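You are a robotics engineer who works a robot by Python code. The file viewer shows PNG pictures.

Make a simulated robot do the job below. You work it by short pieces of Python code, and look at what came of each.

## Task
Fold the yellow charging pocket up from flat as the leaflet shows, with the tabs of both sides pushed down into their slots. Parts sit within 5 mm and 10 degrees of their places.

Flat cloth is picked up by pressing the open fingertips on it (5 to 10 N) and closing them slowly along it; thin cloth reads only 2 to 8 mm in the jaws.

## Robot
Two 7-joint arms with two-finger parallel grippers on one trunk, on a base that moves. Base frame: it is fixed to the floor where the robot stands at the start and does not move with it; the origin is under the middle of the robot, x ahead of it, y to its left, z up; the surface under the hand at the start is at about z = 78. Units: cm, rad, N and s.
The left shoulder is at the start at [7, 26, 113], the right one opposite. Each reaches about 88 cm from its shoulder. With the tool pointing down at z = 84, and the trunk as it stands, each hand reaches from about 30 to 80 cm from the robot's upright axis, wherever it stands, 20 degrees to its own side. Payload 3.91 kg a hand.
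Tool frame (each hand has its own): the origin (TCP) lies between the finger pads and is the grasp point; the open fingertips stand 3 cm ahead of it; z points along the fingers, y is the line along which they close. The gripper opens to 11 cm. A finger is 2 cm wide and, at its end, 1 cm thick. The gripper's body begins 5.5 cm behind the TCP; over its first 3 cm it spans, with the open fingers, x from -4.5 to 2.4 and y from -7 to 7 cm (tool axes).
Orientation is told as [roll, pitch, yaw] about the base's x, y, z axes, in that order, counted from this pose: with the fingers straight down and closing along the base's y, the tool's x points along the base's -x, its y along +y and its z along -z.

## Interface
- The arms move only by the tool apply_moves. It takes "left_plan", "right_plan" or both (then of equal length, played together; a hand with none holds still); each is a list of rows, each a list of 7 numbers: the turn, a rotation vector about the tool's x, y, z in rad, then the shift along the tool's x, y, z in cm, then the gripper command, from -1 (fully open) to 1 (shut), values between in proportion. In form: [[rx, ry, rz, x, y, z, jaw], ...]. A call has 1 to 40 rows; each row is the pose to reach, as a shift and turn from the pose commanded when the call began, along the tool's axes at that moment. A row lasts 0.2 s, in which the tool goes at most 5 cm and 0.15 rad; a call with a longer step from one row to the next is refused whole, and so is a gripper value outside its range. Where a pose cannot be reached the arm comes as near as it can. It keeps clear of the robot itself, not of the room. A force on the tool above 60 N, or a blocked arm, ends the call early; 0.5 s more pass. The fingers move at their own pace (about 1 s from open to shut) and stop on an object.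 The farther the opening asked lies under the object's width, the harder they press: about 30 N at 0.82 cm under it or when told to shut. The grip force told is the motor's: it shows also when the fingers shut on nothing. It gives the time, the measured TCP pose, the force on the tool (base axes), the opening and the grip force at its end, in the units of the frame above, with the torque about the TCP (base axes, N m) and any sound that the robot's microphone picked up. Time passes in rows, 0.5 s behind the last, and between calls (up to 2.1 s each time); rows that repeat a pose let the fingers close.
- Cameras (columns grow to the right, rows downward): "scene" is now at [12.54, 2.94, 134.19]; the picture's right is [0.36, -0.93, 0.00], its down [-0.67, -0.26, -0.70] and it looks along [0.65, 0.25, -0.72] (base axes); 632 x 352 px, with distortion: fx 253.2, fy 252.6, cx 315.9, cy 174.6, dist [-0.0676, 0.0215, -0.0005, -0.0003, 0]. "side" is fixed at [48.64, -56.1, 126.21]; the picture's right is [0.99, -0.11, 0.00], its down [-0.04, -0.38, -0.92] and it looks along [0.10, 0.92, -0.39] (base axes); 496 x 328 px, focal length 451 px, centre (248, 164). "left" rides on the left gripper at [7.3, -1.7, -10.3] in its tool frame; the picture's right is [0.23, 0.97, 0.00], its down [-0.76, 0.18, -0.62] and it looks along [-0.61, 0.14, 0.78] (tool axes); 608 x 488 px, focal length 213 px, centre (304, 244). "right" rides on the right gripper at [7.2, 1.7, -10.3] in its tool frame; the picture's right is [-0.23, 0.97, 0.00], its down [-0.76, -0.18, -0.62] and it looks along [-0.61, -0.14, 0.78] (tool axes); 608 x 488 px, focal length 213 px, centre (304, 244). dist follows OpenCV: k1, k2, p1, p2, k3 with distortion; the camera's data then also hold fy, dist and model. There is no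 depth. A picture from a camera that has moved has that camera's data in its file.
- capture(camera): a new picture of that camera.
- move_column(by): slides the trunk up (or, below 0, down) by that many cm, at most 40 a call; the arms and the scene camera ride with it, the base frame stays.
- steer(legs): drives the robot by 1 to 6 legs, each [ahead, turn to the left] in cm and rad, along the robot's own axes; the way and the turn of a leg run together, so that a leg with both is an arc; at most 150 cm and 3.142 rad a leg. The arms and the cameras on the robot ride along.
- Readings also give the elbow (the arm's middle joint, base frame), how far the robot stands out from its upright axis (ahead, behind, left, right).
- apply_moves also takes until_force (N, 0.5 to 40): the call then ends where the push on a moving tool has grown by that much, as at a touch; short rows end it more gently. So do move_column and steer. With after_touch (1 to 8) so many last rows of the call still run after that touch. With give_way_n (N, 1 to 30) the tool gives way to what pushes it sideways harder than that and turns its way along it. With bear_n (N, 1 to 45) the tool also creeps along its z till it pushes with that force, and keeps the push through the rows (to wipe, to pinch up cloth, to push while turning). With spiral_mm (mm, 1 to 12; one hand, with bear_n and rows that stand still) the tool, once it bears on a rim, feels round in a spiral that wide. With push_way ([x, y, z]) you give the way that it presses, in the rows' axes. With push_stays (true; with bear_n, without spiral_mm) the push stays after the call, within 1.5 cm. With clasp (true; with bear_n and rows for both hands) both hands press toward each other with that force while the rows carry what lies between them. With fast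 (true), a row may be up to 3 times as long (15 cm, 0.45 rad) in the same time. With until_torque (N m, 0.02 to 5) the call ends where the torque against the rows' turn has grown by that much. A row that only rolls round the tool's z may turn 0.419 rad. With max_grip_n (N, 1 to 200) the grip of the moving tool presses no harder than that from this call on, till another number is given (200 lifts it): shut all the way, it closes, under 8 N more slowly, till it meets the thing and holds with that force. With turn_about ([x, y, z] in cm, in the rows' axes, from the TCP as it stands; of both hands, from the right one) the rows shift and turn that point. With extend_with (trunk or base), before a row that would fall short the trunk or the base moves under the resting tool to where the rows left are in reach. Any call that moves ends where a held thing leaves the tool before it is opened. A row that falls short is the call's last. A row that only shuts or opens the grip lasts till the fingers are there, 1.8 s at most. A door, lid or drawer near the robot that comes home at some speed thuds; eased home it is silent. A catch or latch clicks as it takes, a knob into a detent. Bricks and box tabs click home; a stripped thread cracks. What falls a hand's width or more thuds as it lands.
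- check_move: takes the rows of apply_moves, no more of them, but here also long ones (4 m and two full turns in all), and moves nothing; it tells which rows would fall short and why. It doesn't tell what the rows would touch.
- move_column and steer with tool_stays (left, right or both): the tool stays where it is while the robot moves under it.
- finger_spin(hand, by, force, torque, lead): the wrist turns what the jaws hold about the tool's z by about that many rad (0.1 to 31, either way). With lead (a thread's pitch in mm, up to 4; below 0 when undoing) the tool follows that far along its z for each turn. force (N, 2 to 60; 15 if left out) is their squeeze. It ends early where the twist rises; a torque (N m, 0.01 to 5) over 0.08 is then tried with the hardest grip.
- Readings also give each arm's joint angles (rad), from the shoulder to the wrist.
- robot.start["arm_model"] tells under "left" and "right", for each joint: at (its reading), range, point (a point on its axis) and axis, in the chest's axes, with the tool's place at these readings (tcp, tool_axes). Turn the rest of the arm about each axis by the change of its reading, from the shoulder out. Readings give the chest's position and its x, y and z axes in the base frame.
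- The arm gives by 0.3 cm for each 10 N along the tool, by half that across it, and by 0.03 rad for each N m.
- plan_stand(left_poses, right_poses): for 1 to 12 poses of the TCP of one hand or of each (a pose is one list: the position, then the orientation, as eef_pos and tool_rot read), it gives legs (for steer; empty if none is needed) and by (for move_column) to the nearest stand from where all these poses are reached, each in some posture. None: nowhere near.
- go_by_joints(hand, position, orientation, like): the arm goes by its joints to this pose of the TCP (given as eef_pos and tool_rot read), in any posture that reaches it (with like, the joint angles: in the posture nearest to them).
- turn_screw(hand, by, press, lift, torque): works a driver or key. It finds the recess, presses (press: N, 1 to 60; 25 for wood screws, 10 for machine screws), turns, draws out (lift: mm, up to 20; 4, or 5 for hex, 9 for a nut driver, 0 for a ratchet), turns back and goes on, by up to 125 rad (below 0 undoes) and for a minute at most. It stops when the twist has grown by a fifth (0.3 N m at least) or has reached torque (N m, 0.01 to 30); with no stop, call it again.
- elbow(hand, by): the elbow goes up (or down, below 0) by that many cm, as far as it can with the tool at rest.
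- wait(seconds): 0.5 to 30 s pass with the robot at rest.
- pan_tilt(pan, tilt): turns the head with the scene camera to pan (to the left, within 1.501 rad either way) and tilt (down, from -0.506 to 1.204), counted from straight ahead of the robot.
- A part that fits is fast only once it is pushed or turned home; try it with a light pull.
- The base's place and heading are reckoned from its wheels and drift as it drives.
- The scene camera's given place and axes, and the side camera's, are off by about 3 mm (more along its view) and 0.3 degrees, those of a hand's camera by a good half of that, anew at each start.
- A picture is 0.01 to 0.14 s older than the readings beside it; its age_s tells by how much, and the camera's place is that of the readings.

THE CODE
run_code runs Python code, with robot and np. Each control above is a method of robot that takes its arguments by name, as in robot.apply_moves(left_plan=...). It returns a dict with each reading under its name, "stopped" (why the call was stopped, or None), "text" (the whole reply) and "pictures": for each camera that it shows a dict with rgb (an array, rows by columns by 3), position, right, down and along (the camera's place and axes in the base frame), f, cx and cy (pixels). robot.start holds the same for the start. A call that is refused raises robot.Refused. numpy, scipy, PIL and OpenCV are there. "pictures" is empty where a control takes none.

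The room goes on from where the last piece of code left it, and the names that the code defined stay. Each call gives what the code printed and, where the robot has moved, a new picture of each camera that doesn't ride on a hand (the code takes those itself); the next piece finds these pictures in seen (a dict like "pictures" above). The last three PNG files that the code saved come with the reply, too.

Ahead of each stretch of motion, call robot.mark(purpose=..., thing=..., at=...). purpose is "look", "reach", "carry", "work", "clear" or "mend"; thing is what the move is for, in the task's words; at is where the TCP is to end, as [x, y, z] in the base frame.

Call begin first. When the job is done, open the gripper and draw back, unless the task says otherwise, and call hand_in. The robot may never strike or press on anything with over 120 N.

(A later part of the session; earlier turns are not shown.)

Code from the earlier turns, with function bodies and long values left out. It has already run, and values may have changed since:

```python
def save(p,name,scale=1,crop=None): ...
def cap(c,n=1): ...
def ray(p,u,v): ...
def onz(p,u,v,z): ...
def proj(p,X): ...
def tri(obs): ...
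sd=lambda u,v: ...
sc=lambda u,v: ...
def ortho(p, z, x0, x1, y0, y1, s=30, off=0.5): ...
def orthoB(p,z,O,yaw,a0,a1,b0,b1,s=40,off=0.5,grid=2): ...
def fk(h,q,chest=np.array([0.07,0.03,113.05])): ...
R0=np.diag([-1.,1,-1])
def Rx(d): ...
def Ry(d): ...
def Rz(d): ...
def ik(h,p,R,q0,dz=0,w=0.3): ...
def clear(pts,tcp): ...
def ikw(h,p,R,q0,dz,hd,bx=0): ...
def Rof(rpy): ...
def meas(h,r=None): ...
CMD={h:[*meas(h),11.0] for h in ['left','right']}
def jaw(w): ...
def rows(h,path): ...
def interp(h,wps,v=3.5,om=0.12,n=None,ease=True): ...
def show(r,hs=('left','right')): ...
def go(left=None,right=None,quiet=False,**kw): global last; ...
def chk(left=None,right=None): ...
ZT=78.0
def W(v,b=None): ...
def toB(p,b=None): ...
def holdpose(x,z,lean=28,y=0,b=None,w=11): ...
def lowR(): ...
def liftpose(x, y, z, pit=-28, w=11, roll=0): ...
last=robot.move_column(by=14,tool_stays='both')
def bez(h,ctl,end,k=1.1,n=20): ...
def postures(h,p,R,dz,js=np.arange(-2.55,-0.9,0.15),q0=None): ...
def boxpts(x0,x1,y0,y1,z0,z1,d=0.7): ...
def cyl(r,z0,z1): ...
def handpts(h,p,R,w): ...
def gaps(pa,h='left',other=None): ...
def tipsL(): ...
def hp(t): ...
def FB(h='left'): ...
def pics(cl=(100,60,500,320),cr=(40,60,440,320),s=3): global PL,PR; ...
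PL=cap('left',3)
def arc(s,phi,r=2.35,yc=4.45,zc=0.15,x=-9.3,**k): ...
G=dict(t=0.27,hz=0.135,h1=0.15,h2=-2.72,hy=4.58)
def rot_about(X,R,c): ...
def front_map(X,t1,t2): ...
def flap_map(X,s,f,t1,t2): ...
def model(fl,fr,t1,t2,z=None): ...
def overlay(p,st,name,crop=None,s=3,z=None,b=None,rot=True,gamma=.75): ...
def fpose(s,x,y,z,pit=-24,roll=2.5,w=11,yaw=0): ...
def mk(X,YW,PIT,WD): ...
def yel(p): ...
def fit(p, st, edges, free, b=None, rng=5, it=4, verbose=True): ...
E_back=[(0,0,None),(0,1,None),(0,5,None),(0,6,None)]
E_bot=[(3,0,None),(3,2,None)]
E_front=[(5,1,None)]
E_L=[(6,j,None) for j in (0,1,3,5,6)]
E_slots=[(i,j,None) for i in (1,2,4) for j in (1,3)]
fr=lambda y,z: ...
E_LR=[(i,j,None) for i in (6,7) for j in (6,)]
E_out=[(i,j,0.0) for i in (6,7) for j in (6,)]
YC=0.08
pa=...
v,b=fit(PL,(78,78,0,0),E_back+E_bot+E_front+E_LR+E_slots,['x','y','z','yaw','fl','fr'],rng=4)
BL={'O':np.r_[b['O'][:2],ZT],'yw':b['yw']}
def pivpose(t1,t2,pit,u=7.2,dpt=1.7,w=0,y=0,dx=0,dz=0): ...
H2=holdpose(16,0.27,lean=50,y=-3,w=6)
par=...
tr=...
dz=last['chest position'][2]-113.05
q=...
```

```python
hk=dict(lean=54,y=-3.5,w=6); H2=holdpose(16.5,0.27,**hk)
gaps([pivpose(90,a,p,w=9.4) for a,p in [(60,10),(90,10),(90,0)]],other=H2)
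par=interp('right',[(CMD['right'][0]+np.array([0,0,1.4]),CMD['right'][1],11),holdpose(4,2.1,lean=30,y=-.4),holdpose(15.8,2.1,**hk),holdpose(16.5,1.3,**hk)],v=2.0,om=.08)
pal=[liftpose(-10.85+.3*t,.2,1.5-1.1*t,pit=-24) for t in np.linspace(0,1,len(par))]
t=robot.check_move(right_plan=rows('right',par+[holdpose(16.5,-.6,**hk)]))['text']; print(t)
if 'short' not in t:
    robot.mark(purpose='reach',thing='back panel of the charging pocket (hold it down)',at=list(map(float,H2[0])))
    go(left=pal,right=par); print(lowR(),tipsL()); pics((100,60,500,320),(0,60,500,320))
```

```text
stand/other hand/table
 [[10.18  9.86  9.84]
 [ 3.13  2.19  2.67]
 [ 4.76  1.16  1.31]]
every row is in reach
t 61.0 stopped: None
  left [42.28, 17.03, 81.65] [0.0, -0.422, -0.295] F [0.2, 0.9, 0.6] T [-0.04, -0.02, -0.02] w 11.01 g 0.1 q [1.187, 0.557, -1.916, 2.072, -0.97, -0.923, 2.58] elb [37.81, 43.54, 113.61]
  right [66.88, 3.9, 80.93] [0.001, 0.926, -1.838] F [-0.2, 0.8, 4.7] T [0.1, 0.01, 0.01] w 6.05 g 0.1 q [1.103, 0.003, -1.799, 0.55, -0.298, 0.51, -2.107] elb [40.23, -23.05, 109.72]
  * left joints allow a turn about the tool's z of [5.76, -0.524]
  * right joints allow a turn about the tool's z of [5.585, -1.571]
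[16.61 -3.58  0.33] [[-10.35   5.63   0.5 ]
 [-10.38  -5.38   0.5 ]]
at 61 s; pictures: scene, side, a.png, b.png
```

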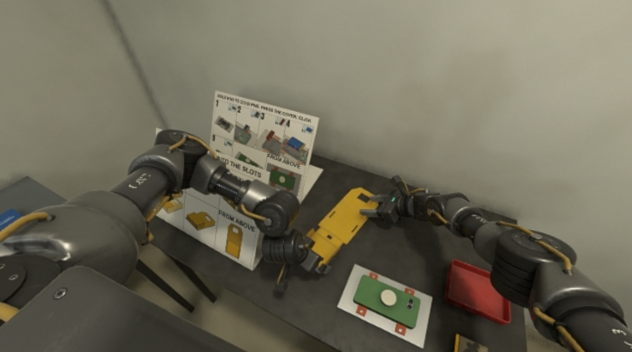

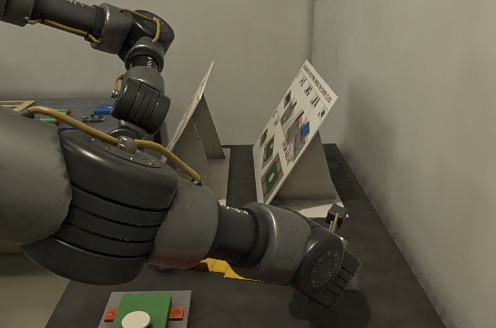

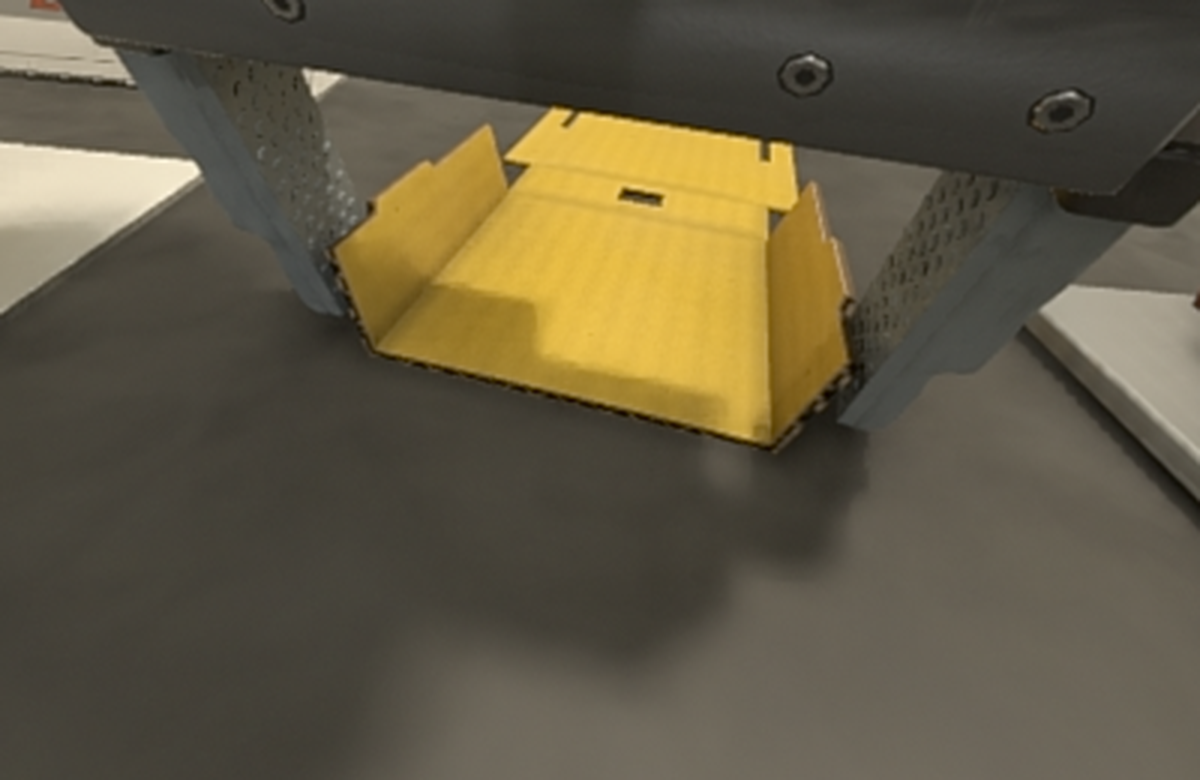

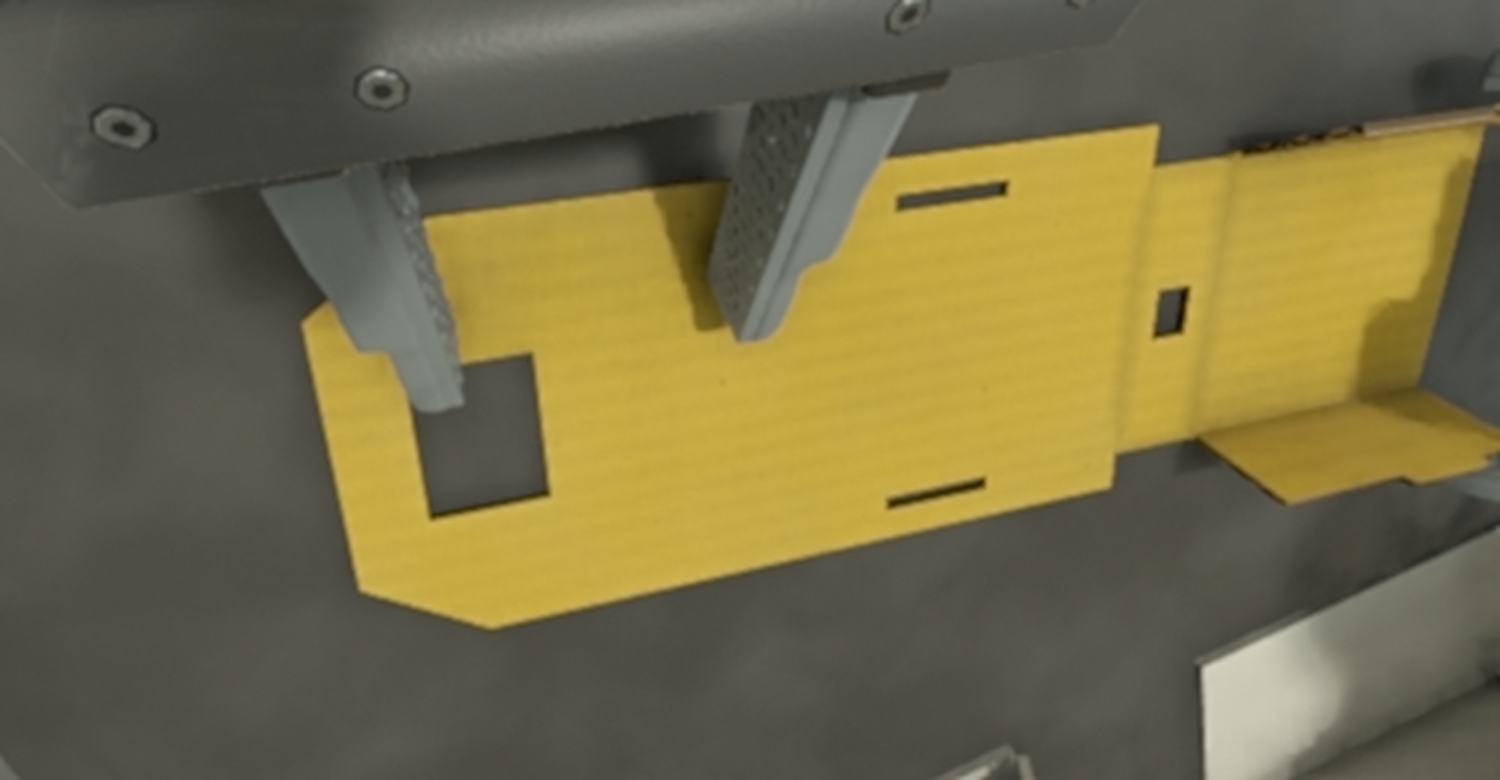

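```python
CMD['right'][0],CMD['right'][1]=meas('right'); p,R,w=CMD['right']
robot.mark(purpose='work',thing='back panel of the charging pocket (hold it down)',at=list(map(float,p)))
r=go(right=[tuple(CMD['right'])]*3,bear_n=22,push_way=list(map(float,R.T@np.array([0,0,-1.]))),push_stays=True)
PL=cap('left',3); PR=cap('right',3)
v,b=fit(PL,(72,72,0,0),E_back+E_bot+E_front+E_LR+E_slots,['x','y','z','yaw','fl','fr'],rng=5); print(tipsL(),toB(W(tipsL()),b))
vR,bR=fit(PR,(72,72,0,0),E_back+E_bot+E_front+E_L+E_slots,['x','y','z','yaw','fl'],rng=6)
yc=toB(W(tipsL()),b)[:,1].mean(); YC=0.2-yc; print('YC',YC)
robot.mark(purpose='reach',thing='front panel of the charging pocket',at=list(map(float,liftpose(-10.55,YC,-.25,pit=-24)[0])))
go(left=[liftpose(-10.55,YC,z,pit=-24,w=w) for z,w in [(.15,11),(-.1,10.5),(-.25,10.2)]]); print(tipsL(),FB())
```

```text
t 61.8 stopped: None
  right [66.91, 4.03, 80.74] [0.003, 0.939, -1.834] F [0.1, -0.2, 20.4] T [0.43, 0.04, 0.0] w 6.05 g 0.1 q [1.094, -0.016, -1.805, 0.499, -0.283, 0.546, -2.108] elb [40.02, -22.51, 109.3]
  * left_mean force [0.32, -0.02, -0.11]
  * right_mean force [0.39, -0.56, 13.98]
  * right_still pressing with 22
  * right joints allow a turn about the tool's z of [5.411, -1.745]
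{'x': 0.99, 'y': -0.06, 'z': 0.04, 'yaw': -1.2, 'fl': 73.5, 'fr': 70.47} n 148 / 180 med 0.2
[[-10.66   5.66   0.49]
 [-10.69  -5.35   0.49]] [[-11.77   5.47   0.45]
 [-11.57  -5.53   0.45]]
{'x': 0.28, 'y': 0.01, 'z': 0.24, 'yaw': -1.2, 'fl': 72.42} n 206 / 216 med 0.22
YC 0.23009662997173158
t 62.6 stopped: None
  left [41.93, 17.0, 81.08] [0.0, -0.427, -0.296] F [-0.4, -0.8, 3.2] T [-0.15, 0.07, -0.05] w 10.25 g 0.4 q [1.171, 0.565, -1.916, 2.061, -0.935, -0.932, 2.534] elb [37.34, 43.75, 112.94]
  * right_still pressing with 22
  * left joints allow a turn about the tool's z of [5.76, -0.524]
[[-10.65   5.12  -0.06]
 [-10.7   -5.13  -0.06]] [-0.15 -0.88  3.2 ]
at 63 s; pictures: scene, side
```

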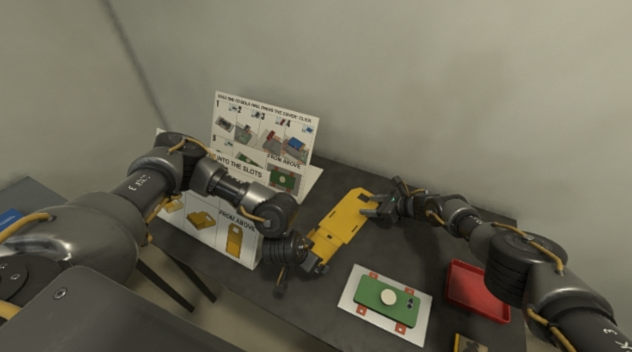

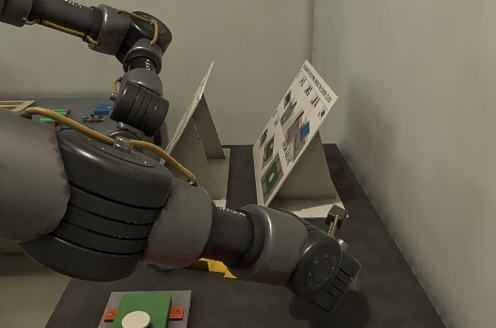

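```python
PL=cap('left',3)
v,b=fit(PL,(80,80,0,0),E_back+E_bot+E_front+E_LR+E_slots,['x','y','z','yaw','fl','fr'],rng=4,b=b); print(toB(W(tipsL()),b))
BL={'O':np.r_[b['O'][:2],ZT],'yw':b['yw']}; print(BL)
YC=0.22
go(left=[liftpose(x,YC,z,pit=-24,w=w) for x,z,w in [(-11.3,-.02,10.2),(-10.7,-.02,10.2),(-10.5,-.25,10.2),(-10.5,-.25,8.8)]],max_grip_n=12); print(tipsL(),FB())
pics((130,90,450,270),(0,60,400,320),4)
v,b=fit(PL,(92,92,0,0),E_back+E_bot+E_front+E_LR+E_slots,['x','y','z','yaw','fl','fr'],rng=3); print(toB(W(tipsL()),b))
overlay(PL,v[4:],'a.png',(130,110,450,290),5,b=b)
```

```text
{'x': -0.14, 'y': 0.06, 'z': -0.01, 'yaw': -0.05, 'fl': 81.81, 'fr': 76.57} n 119 / 180 med 0.28
[[-11.62   4.86  -0.09]
 [-11.44  -5.39  -0.09]]
{'O': array([53.3, 13.6, 78. ]), 'yw': np.float64(-17.95873326710822)}
t 63.8 stopped: None
  left [42.8, 16.92, 81.1] [0.001, -0.427, -0.311] F [-1.8, -0.9, 6.1] T [-0.09, 0.12, -0.2] w 9.15 g 7.8 q [1.173, 0.569, -1.906, 2.035, -0.909, -0.904, 2.478] elb [37.45, 44.21, 113.07]
  * right_still pressing with 22
  * left joints allow a turn about the tool's z of [5.76, -0.524]
[[-10.69   4.5   -0.04]
 [-10.67  -4.65  -0.05]] [-1.43 -1.41  6.1 ]
{'x': 0.18, 'y': -0.1, 'z': -0.1, 'yaw': -0.04, 'fl': 91.49, 'fr': 91.53} n 118 / 180 med 0.26
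[[-10.88   4.59   0.06]
 [-10.84  -4.56   0.05]]
at 64 s; pictures: scene, side, b.png, a.png
```

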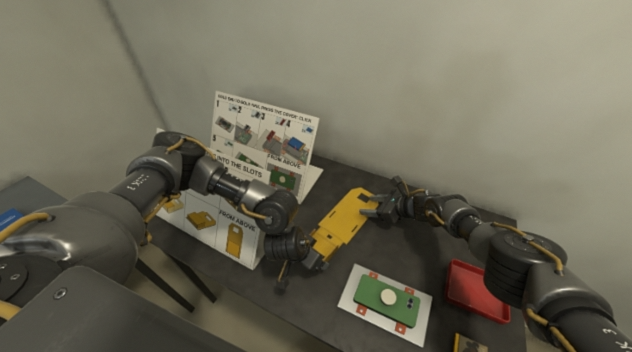

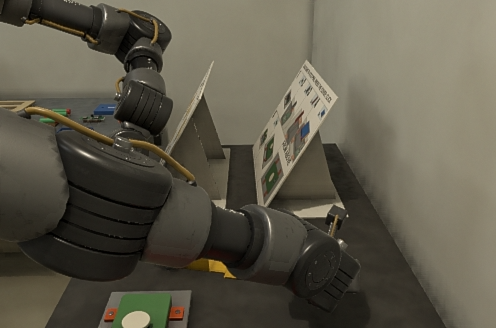

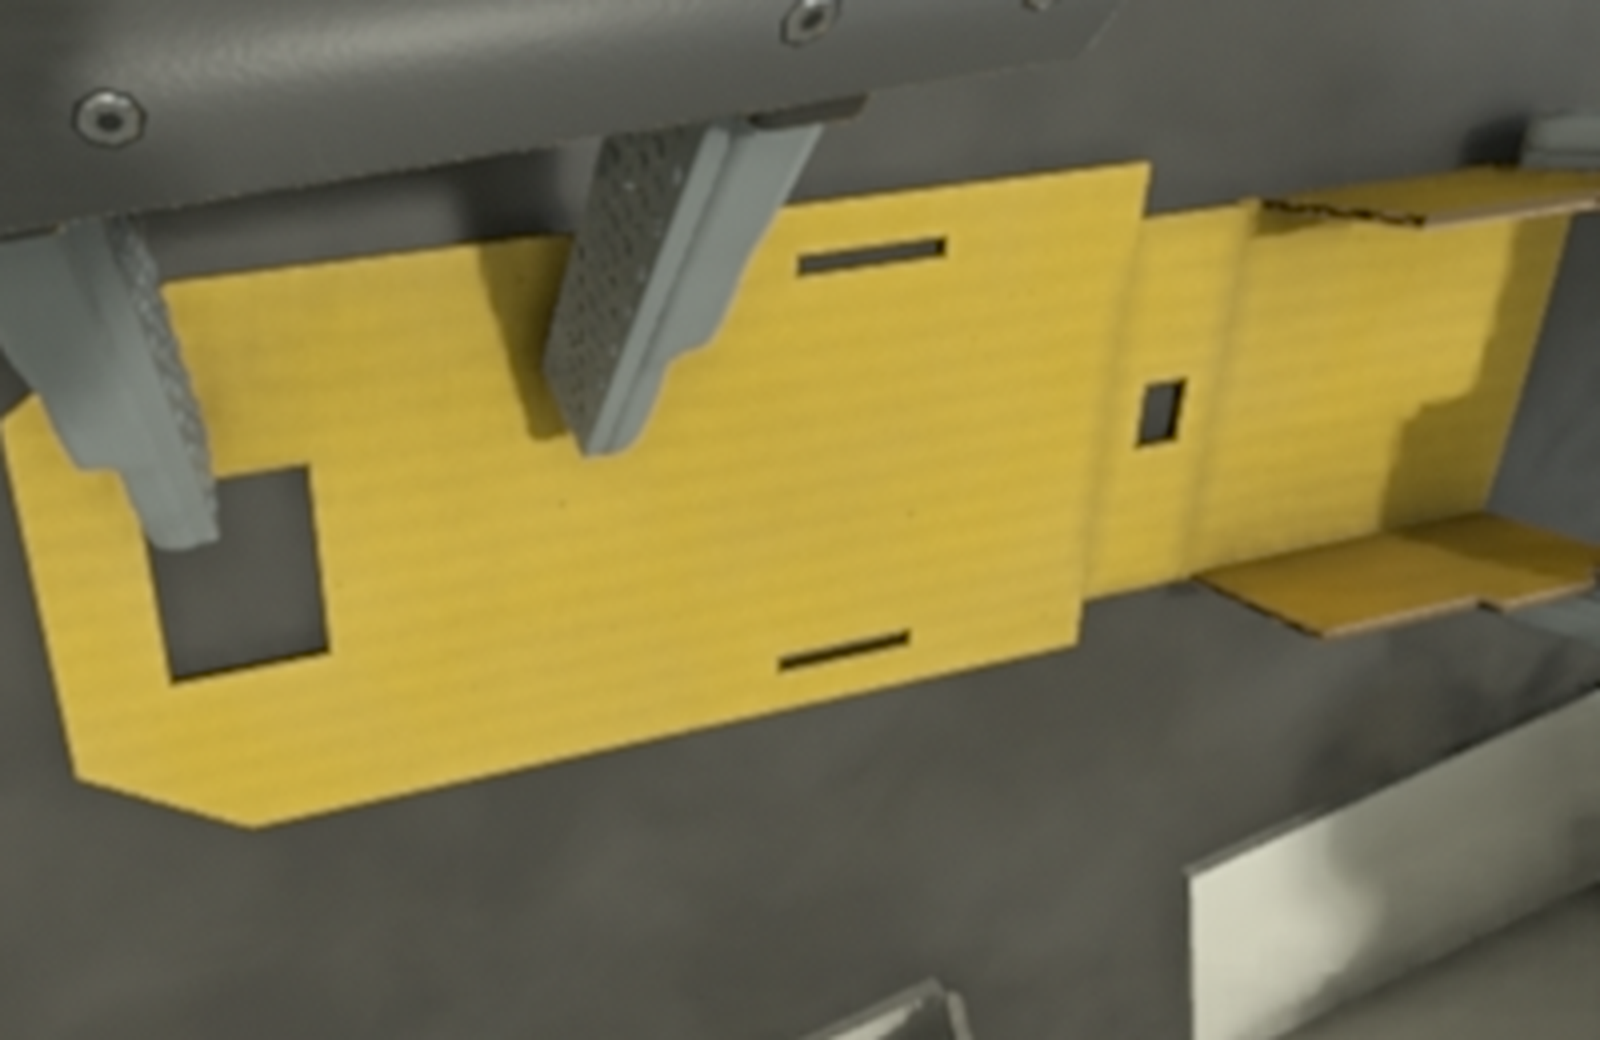

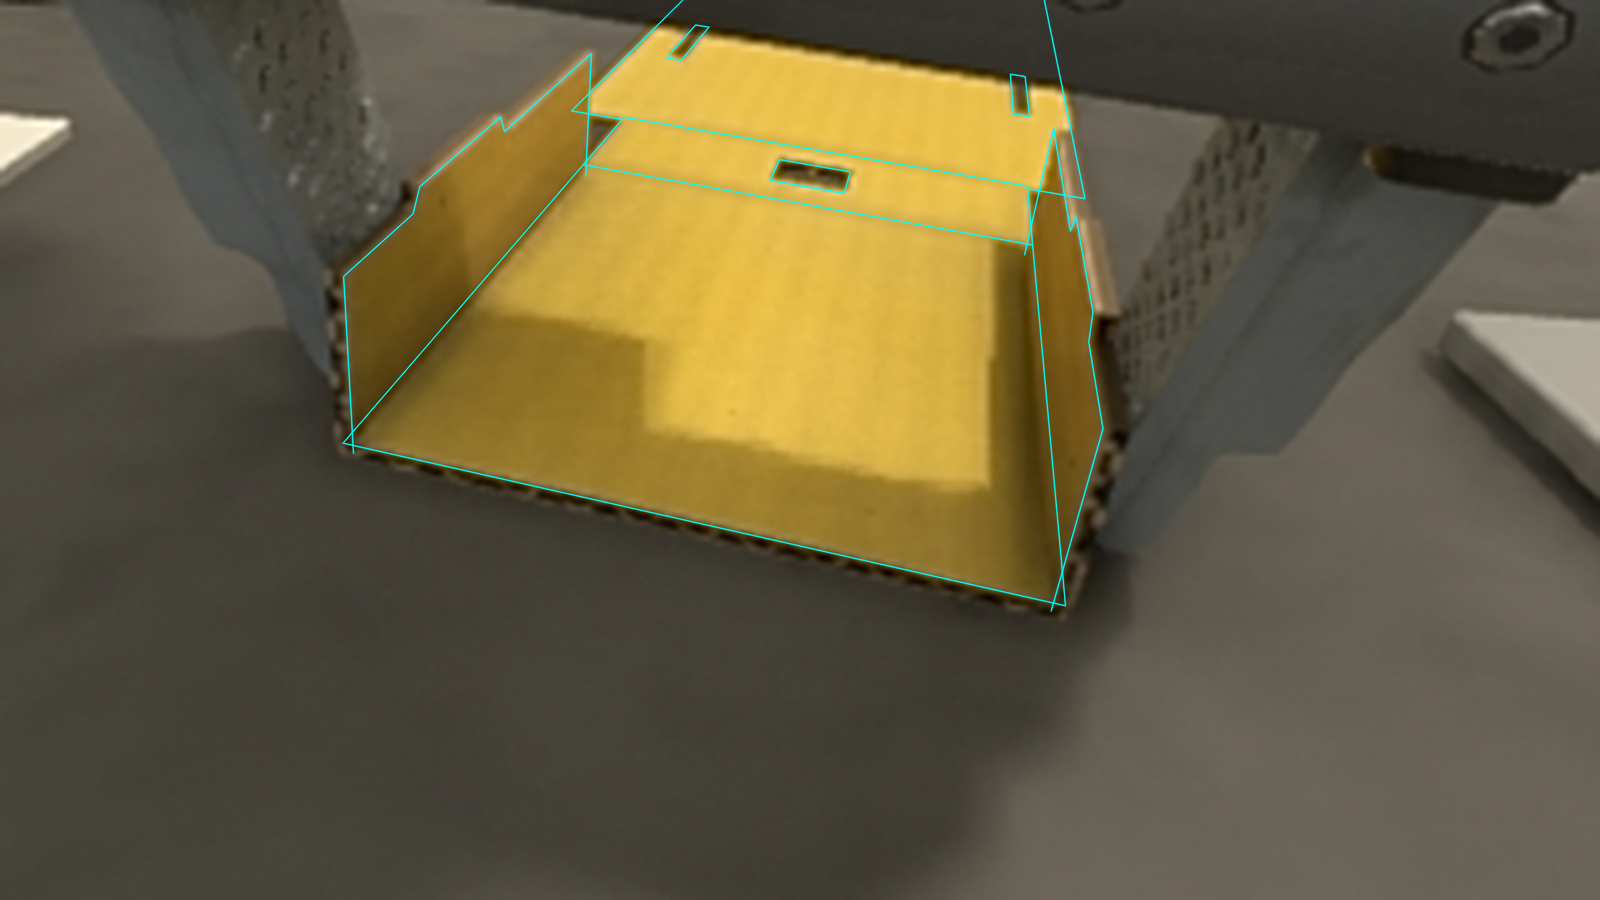

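```python
def turned(pose,deg,c,w=None):
    Q=Rz(BL['yw'])@Ry(deg)@Rz(-BL['yw']); cw=W(c); return (cw+Q@(pose[0]-cw),Q@pose[1],pose[2] if w is None else w)
g1=liftpose(-10.68,YC,-.1,pit=-24,w=8.5); C1=(0.43,0,-0.02)
pa=[turned(g1,a,C1) for a in (0,2,5,9,14,19,24,29,33,36)]
robot.mark(purpose='work',thing='bottom and front of the charging pocket',at=list(map(float,pa[-1][0])))
go(left=pa); print(tipsL(),FB(),FB('right'))
pics((100,40,500,320),(0,60,400,320),4)
overlay(PL,(91,91,36,0),'a.png',(100,40,500,320),4); overlay(PR,(91,91,36,0),'b.png',(0,60,400,320),4,b=bR)
```

```text
t 66.3 stopped: None
  left [46.45, 15.74, 87.29] [-0.001, 0.201, -0.311] F [0.6, -1.3, -2.8] T [-0.16, -0.02, 0.07] w 9.09 g 10.0 q [1.499, 0.286, -1.983, 1.621, -1.246, 0.086, 2.59] elb [43.77, 33.89, 123.52]
  * right_still pressing with 22
  * left joints allow a turn about the tool's z of [5.76, -0.349]
[[-8.77  4.47  6.55]
 [-8.74 -4.62  6.55]] [ 0.97 -1.05 -2.8 ] [-0.39 -1.7  19.6 ]
at 66 s; pictures: scene, side, a.png, b.png
```

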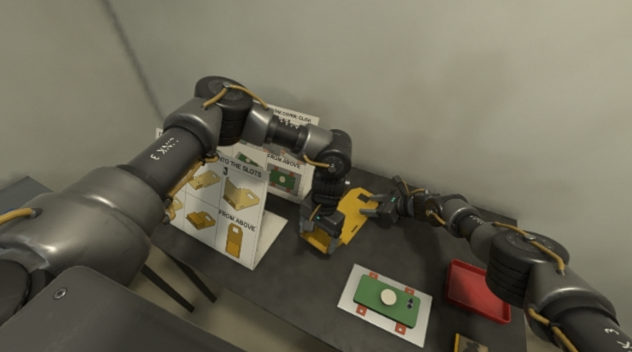

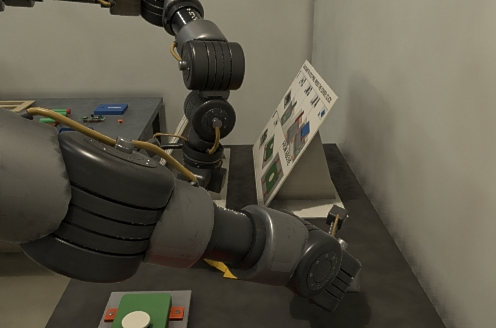

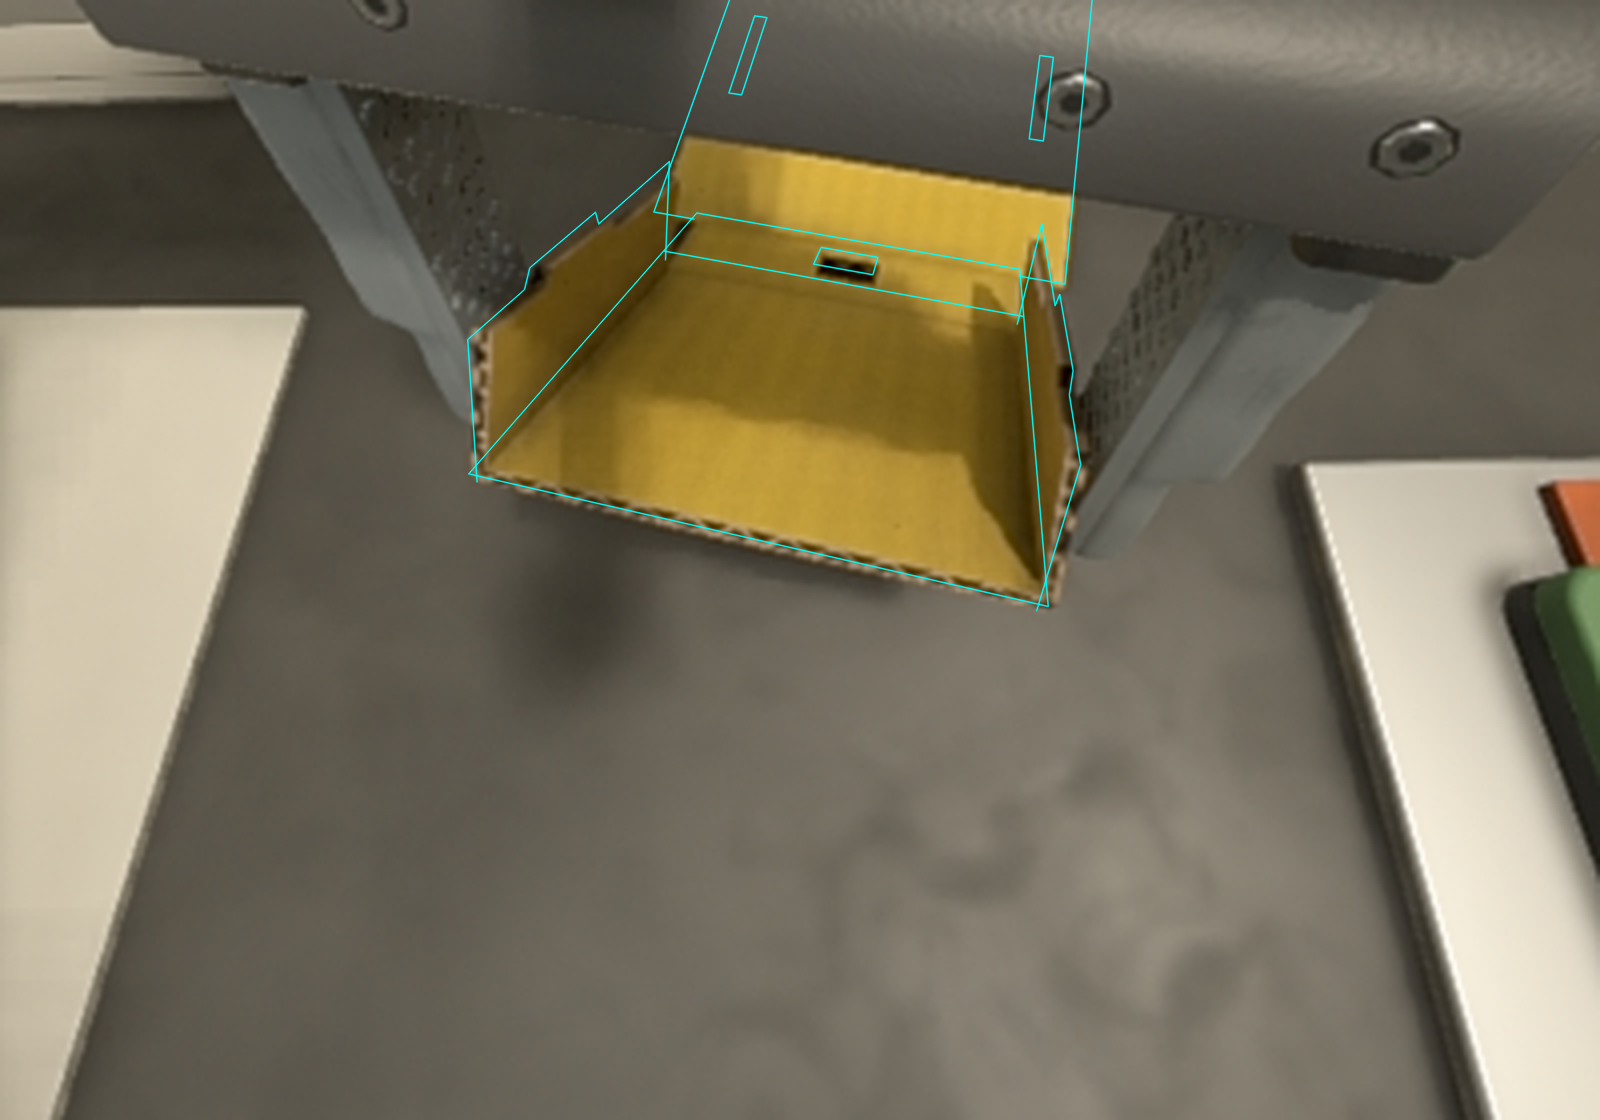

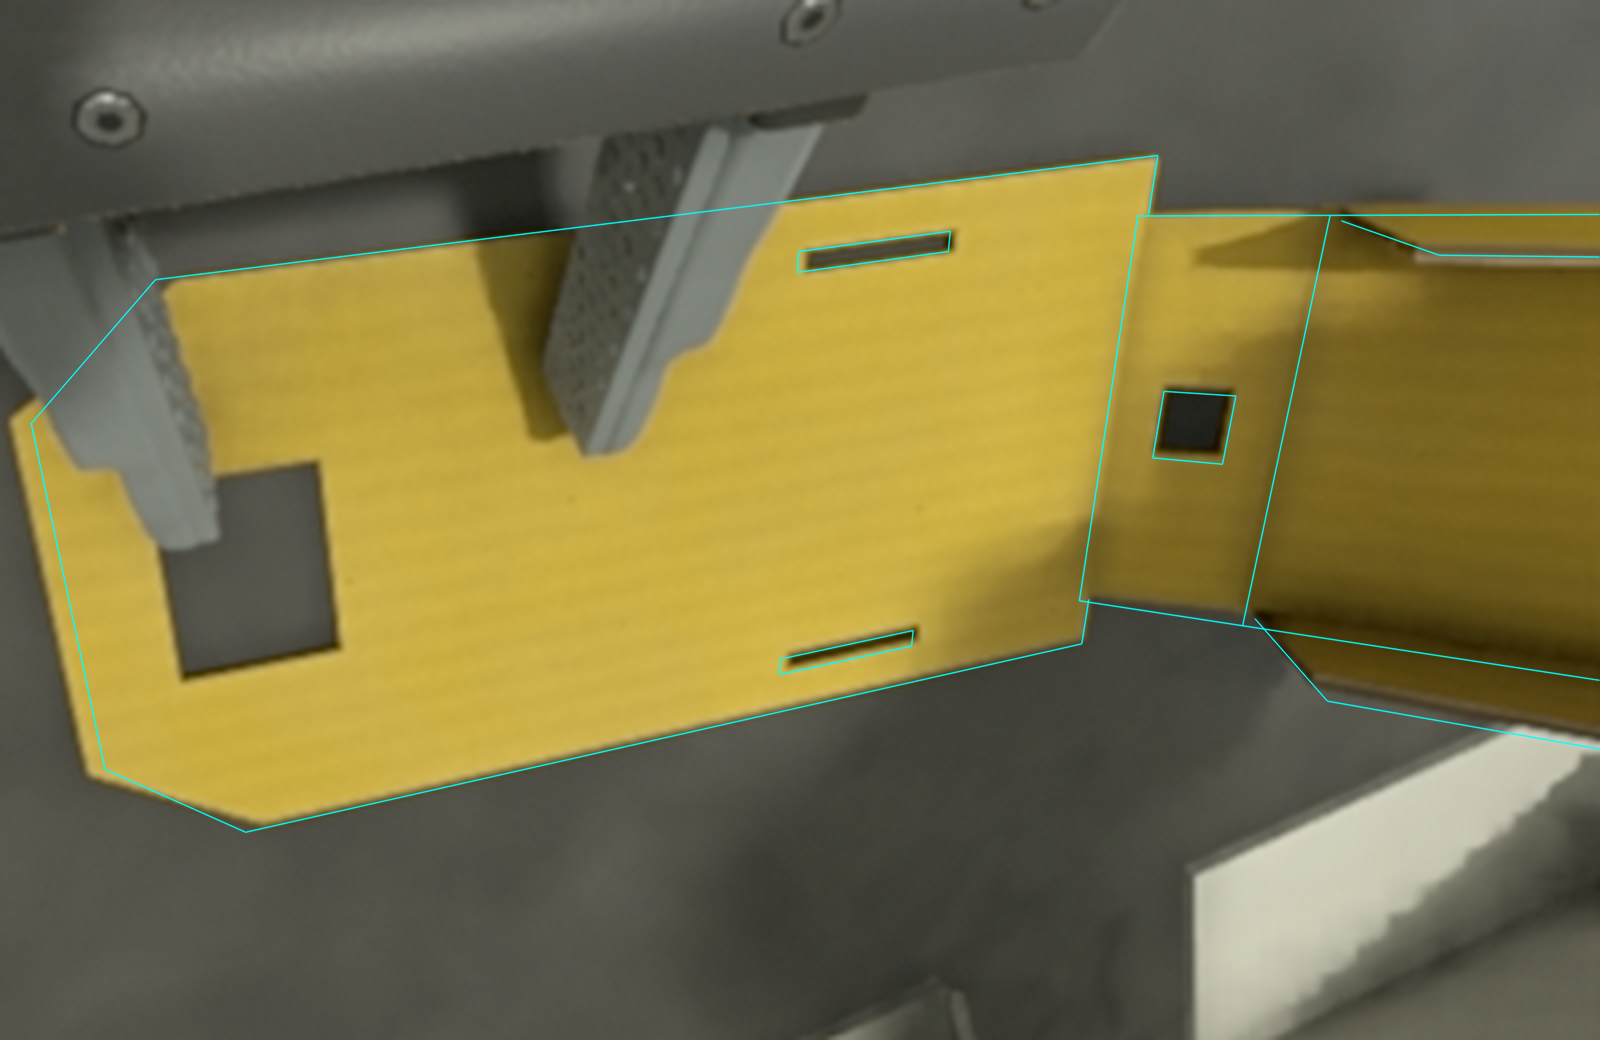

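```python
E_hole=[(4,j,None) for j in range(4)]
vR,bR=fit(PR,(96,96,32,5),E_back+E_bot+E_slots+E_hole+[(6,0,None),(6,1,None)],['x','y','z','yaw','fl','t1','t2'],rng=4,b=bR)
pa=[turned(g1,a,C1) for a in (33,28,23,19,17)]+[turned(g1,17,C1,w=11)]
robot.mark(purpose='reach',thing='front panel of the charging pocket (deeper grip)',at=list(map(float,pivpose(17,0,-20)[0])))
go(left=pa); print(tipsL(),FB(),FB('right'))
pics((100,40,500,320),(0,60,400,320),4)
vR,bR=fit(PR,(72,72,15,1),E_back+E_bot+E_slots+E_hole+[(6,0,None),(6,1,None)],['x','y','z','yaw','fl','t1','t2'],rng=5,b=bR)
v,b=fit(PL,(72,72,*vR[6:]),E_back+E_bot+E_front+E_LR+E_hole,['x','y','yaw','fl','fr','t1','t2'],rng=7); print(toB(W(tipsL()),b))
overlay(PL,v[4:],'a.png',(100,40,500,320),4,b=b); overlay(PR,vR[4:],'b.png',(0,60,400,320),4,b=bR)
```

```text
{'x': -0.29, 'y': 0.02, 'z': -0.2, 'yaw': 0.18, 'fl': 92.83, 't1': 29.37, 't2': 9.05} n 184 / 216 med 0.2
t 68.5 stopped: None
  left [44.2, 16.67, 84.19] [-0.001, -0.129, -0.314] F [-0.3, 0.2, 0.3] T [-0.02, 0.02, 0.01] w 10.98 g 0.3 q [1.415, 0.431, -1.998, 1.927, -1.091, -0.412, 2.698] elb [41.52, 39.24, 120.17]
  * right_still pressing with 22
  * left joints allow a turn about the tool's z of [5.76, -0.349]
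[[-10.2    5.61   3.08]
 [-10.21  -5.37   3.09]] [-0.35  0.1   0.3 ] [-0.57 -0.5  23.  ]
{'x': -0.01, 'y': -0.01, 'z': -0.03, 'yaw': -0.44, 'fl': 70.36, 't1': 8.66, 't2': 1.8} n 206 / 216 med 0.3
{'x': -0.0, 'y': 0.19, 'yaw': -0.22, 'fl': 73.01, 'fr': 75.1, 't1': 12.84, 't2': -3.79} n 125 / 156 med 0.12
[[-10.22   5.38   3.08]
 [-10.19  -5.6    3.09]]
at 68 s; pictures: scene, side, a.png, b.png
```

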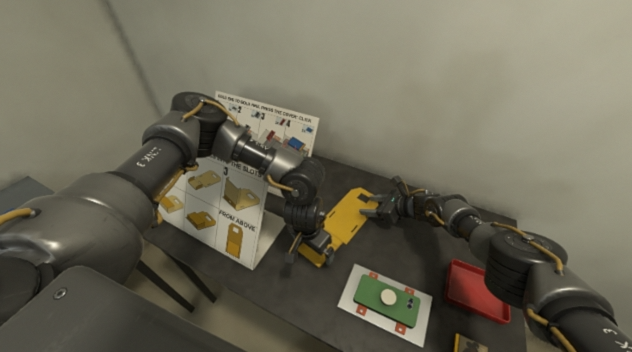

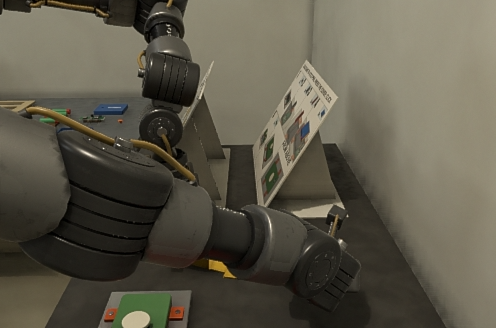

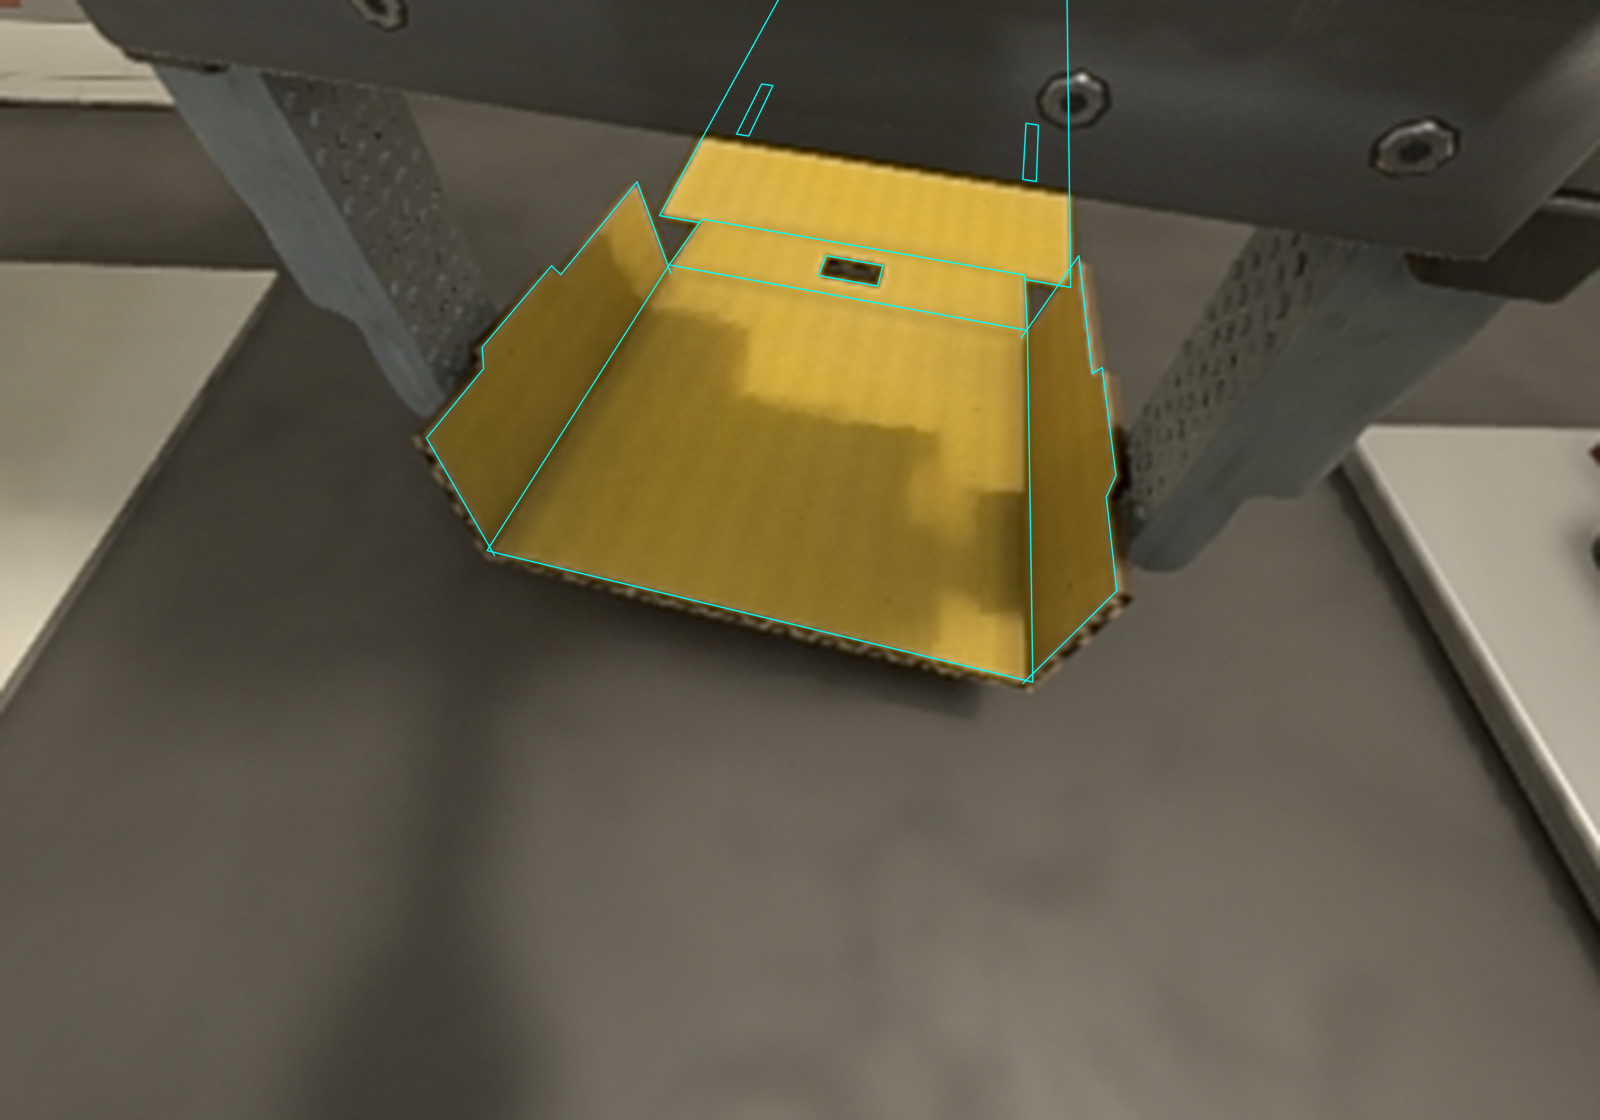

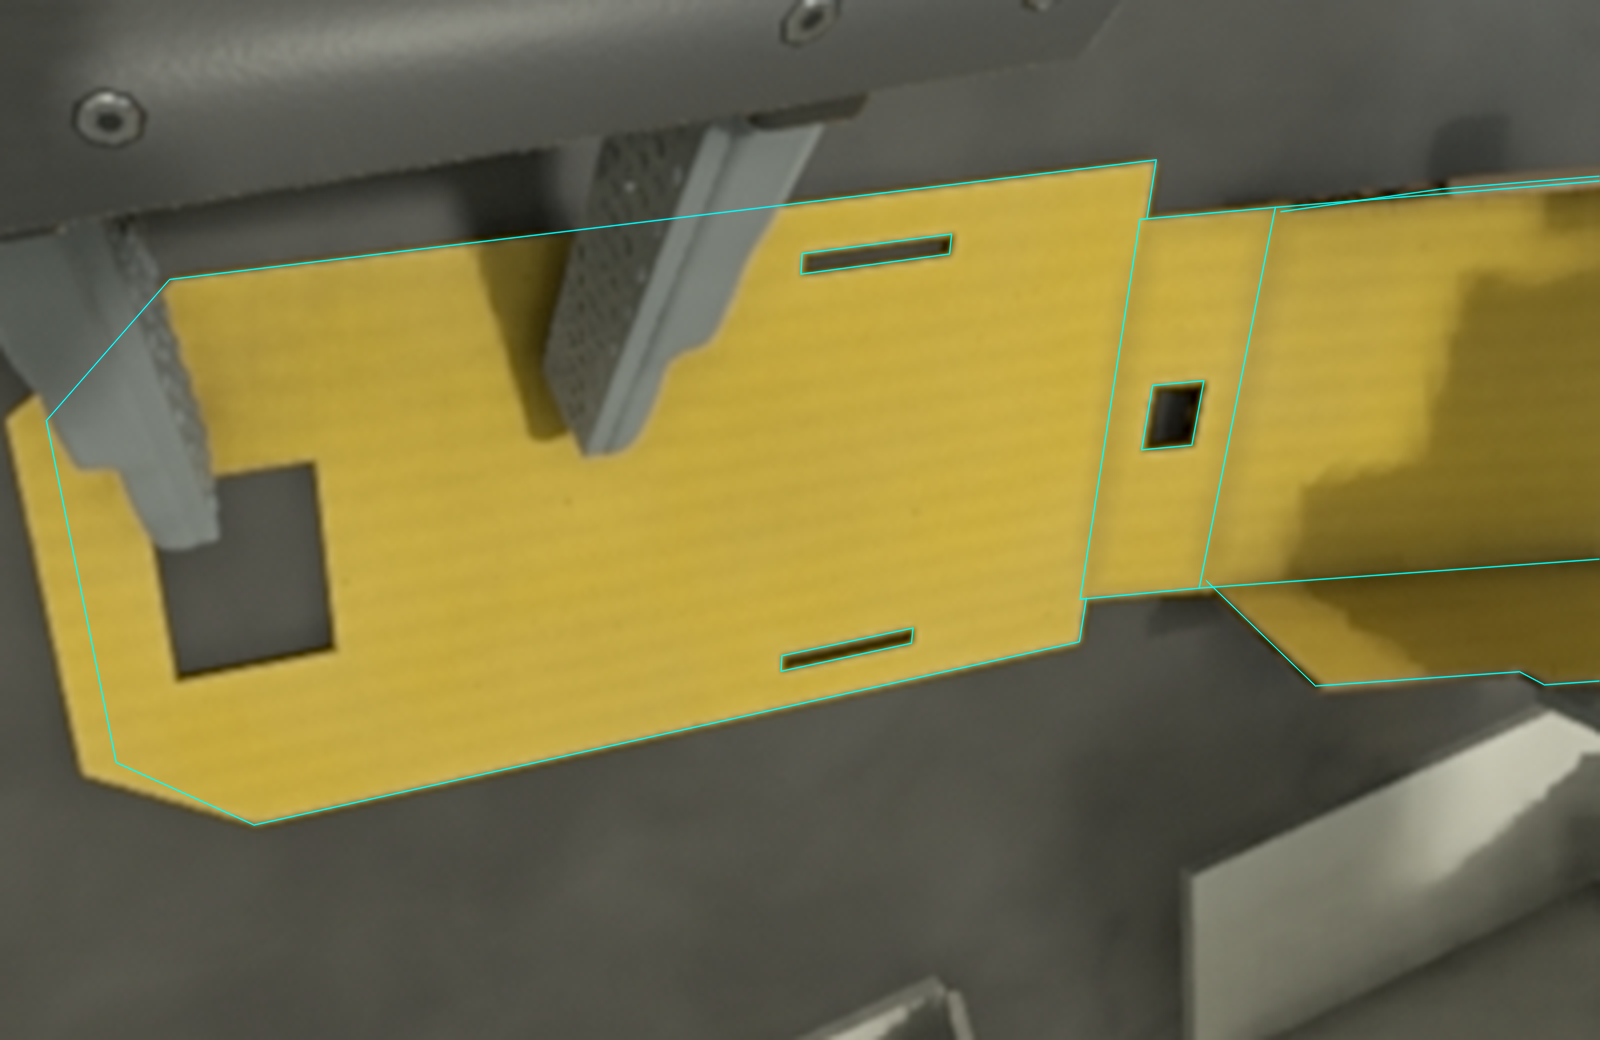

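```python
BL={'O':np.r_[b['O'][:2],ZT],'yw':b['yw']}; YC=0.15
g2=pivpose(10,0,-30,u=7.2,dpt=1.55,w=11,y=YC,dx=.05)
pa=interp('left',[g2],v=.7,om=.07)
tr=[pivpose(a,0,-30-8*(a-10)/80,dpt=1.55) for a in (20,35,55,75,90)]+[pivpose(90,a,min(10,-38+a),dpt=1.55) for a in (15,30,45,60,75,90)]
t=robot.check_move(left_plan=rows('left',pa+tr))['text']; print(t)
if 'short' not in t:
    go(left=pa); print(tipsL(),FB(),FB('right'))
    pics((100,40,500,320),(0,60,400,320),4)
    v,b=fit(PL,(72,72,10,0),E_back+E_bot+E_front+E_LR+E_hole,['x','y','yaw','fl','fr','t1'],rng=5); print(toB(W(tipsL()),b))
    overlay(PL,v[4:],'a.png',(100,40,500,320),4,b=b)
```

```text
every row is in reach
t 70.5 stopped: None
  left [43.49, 17.08, 81.24] [0.001, -0.523, -0.314] F [0.1, -0.2, -0.3] T [-0.03, -0.02, -0.04] w 10.98 g 0.3 q [1.227, 0.579, -2.065, 2.058, -0.635, -0.991, 2.349] elb [37.38, 44.59, 114.77]
  * right_still pressing with 22
  * left joints allow a turn about the tool's z of [5.585, -0.873]
[[-9.79  5.55  0.15]
 [-9.75 -5.43  0.14]] [ 0.16 -0.16 -0.3 ] [-0.44  0.38 21.8 ]
{'x': 0.19, 'y': -0.25, 'yaw': -0.17, 'fl': 59.95, 'fr': 83.74, 't1': 7.65} n 94 / 156 med 0.29
[[-9.99  5.77  0.15]
 [-9.92 -5.21  0.14]]
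at 71 s; pictures: scene, side, b.png, a.png
```

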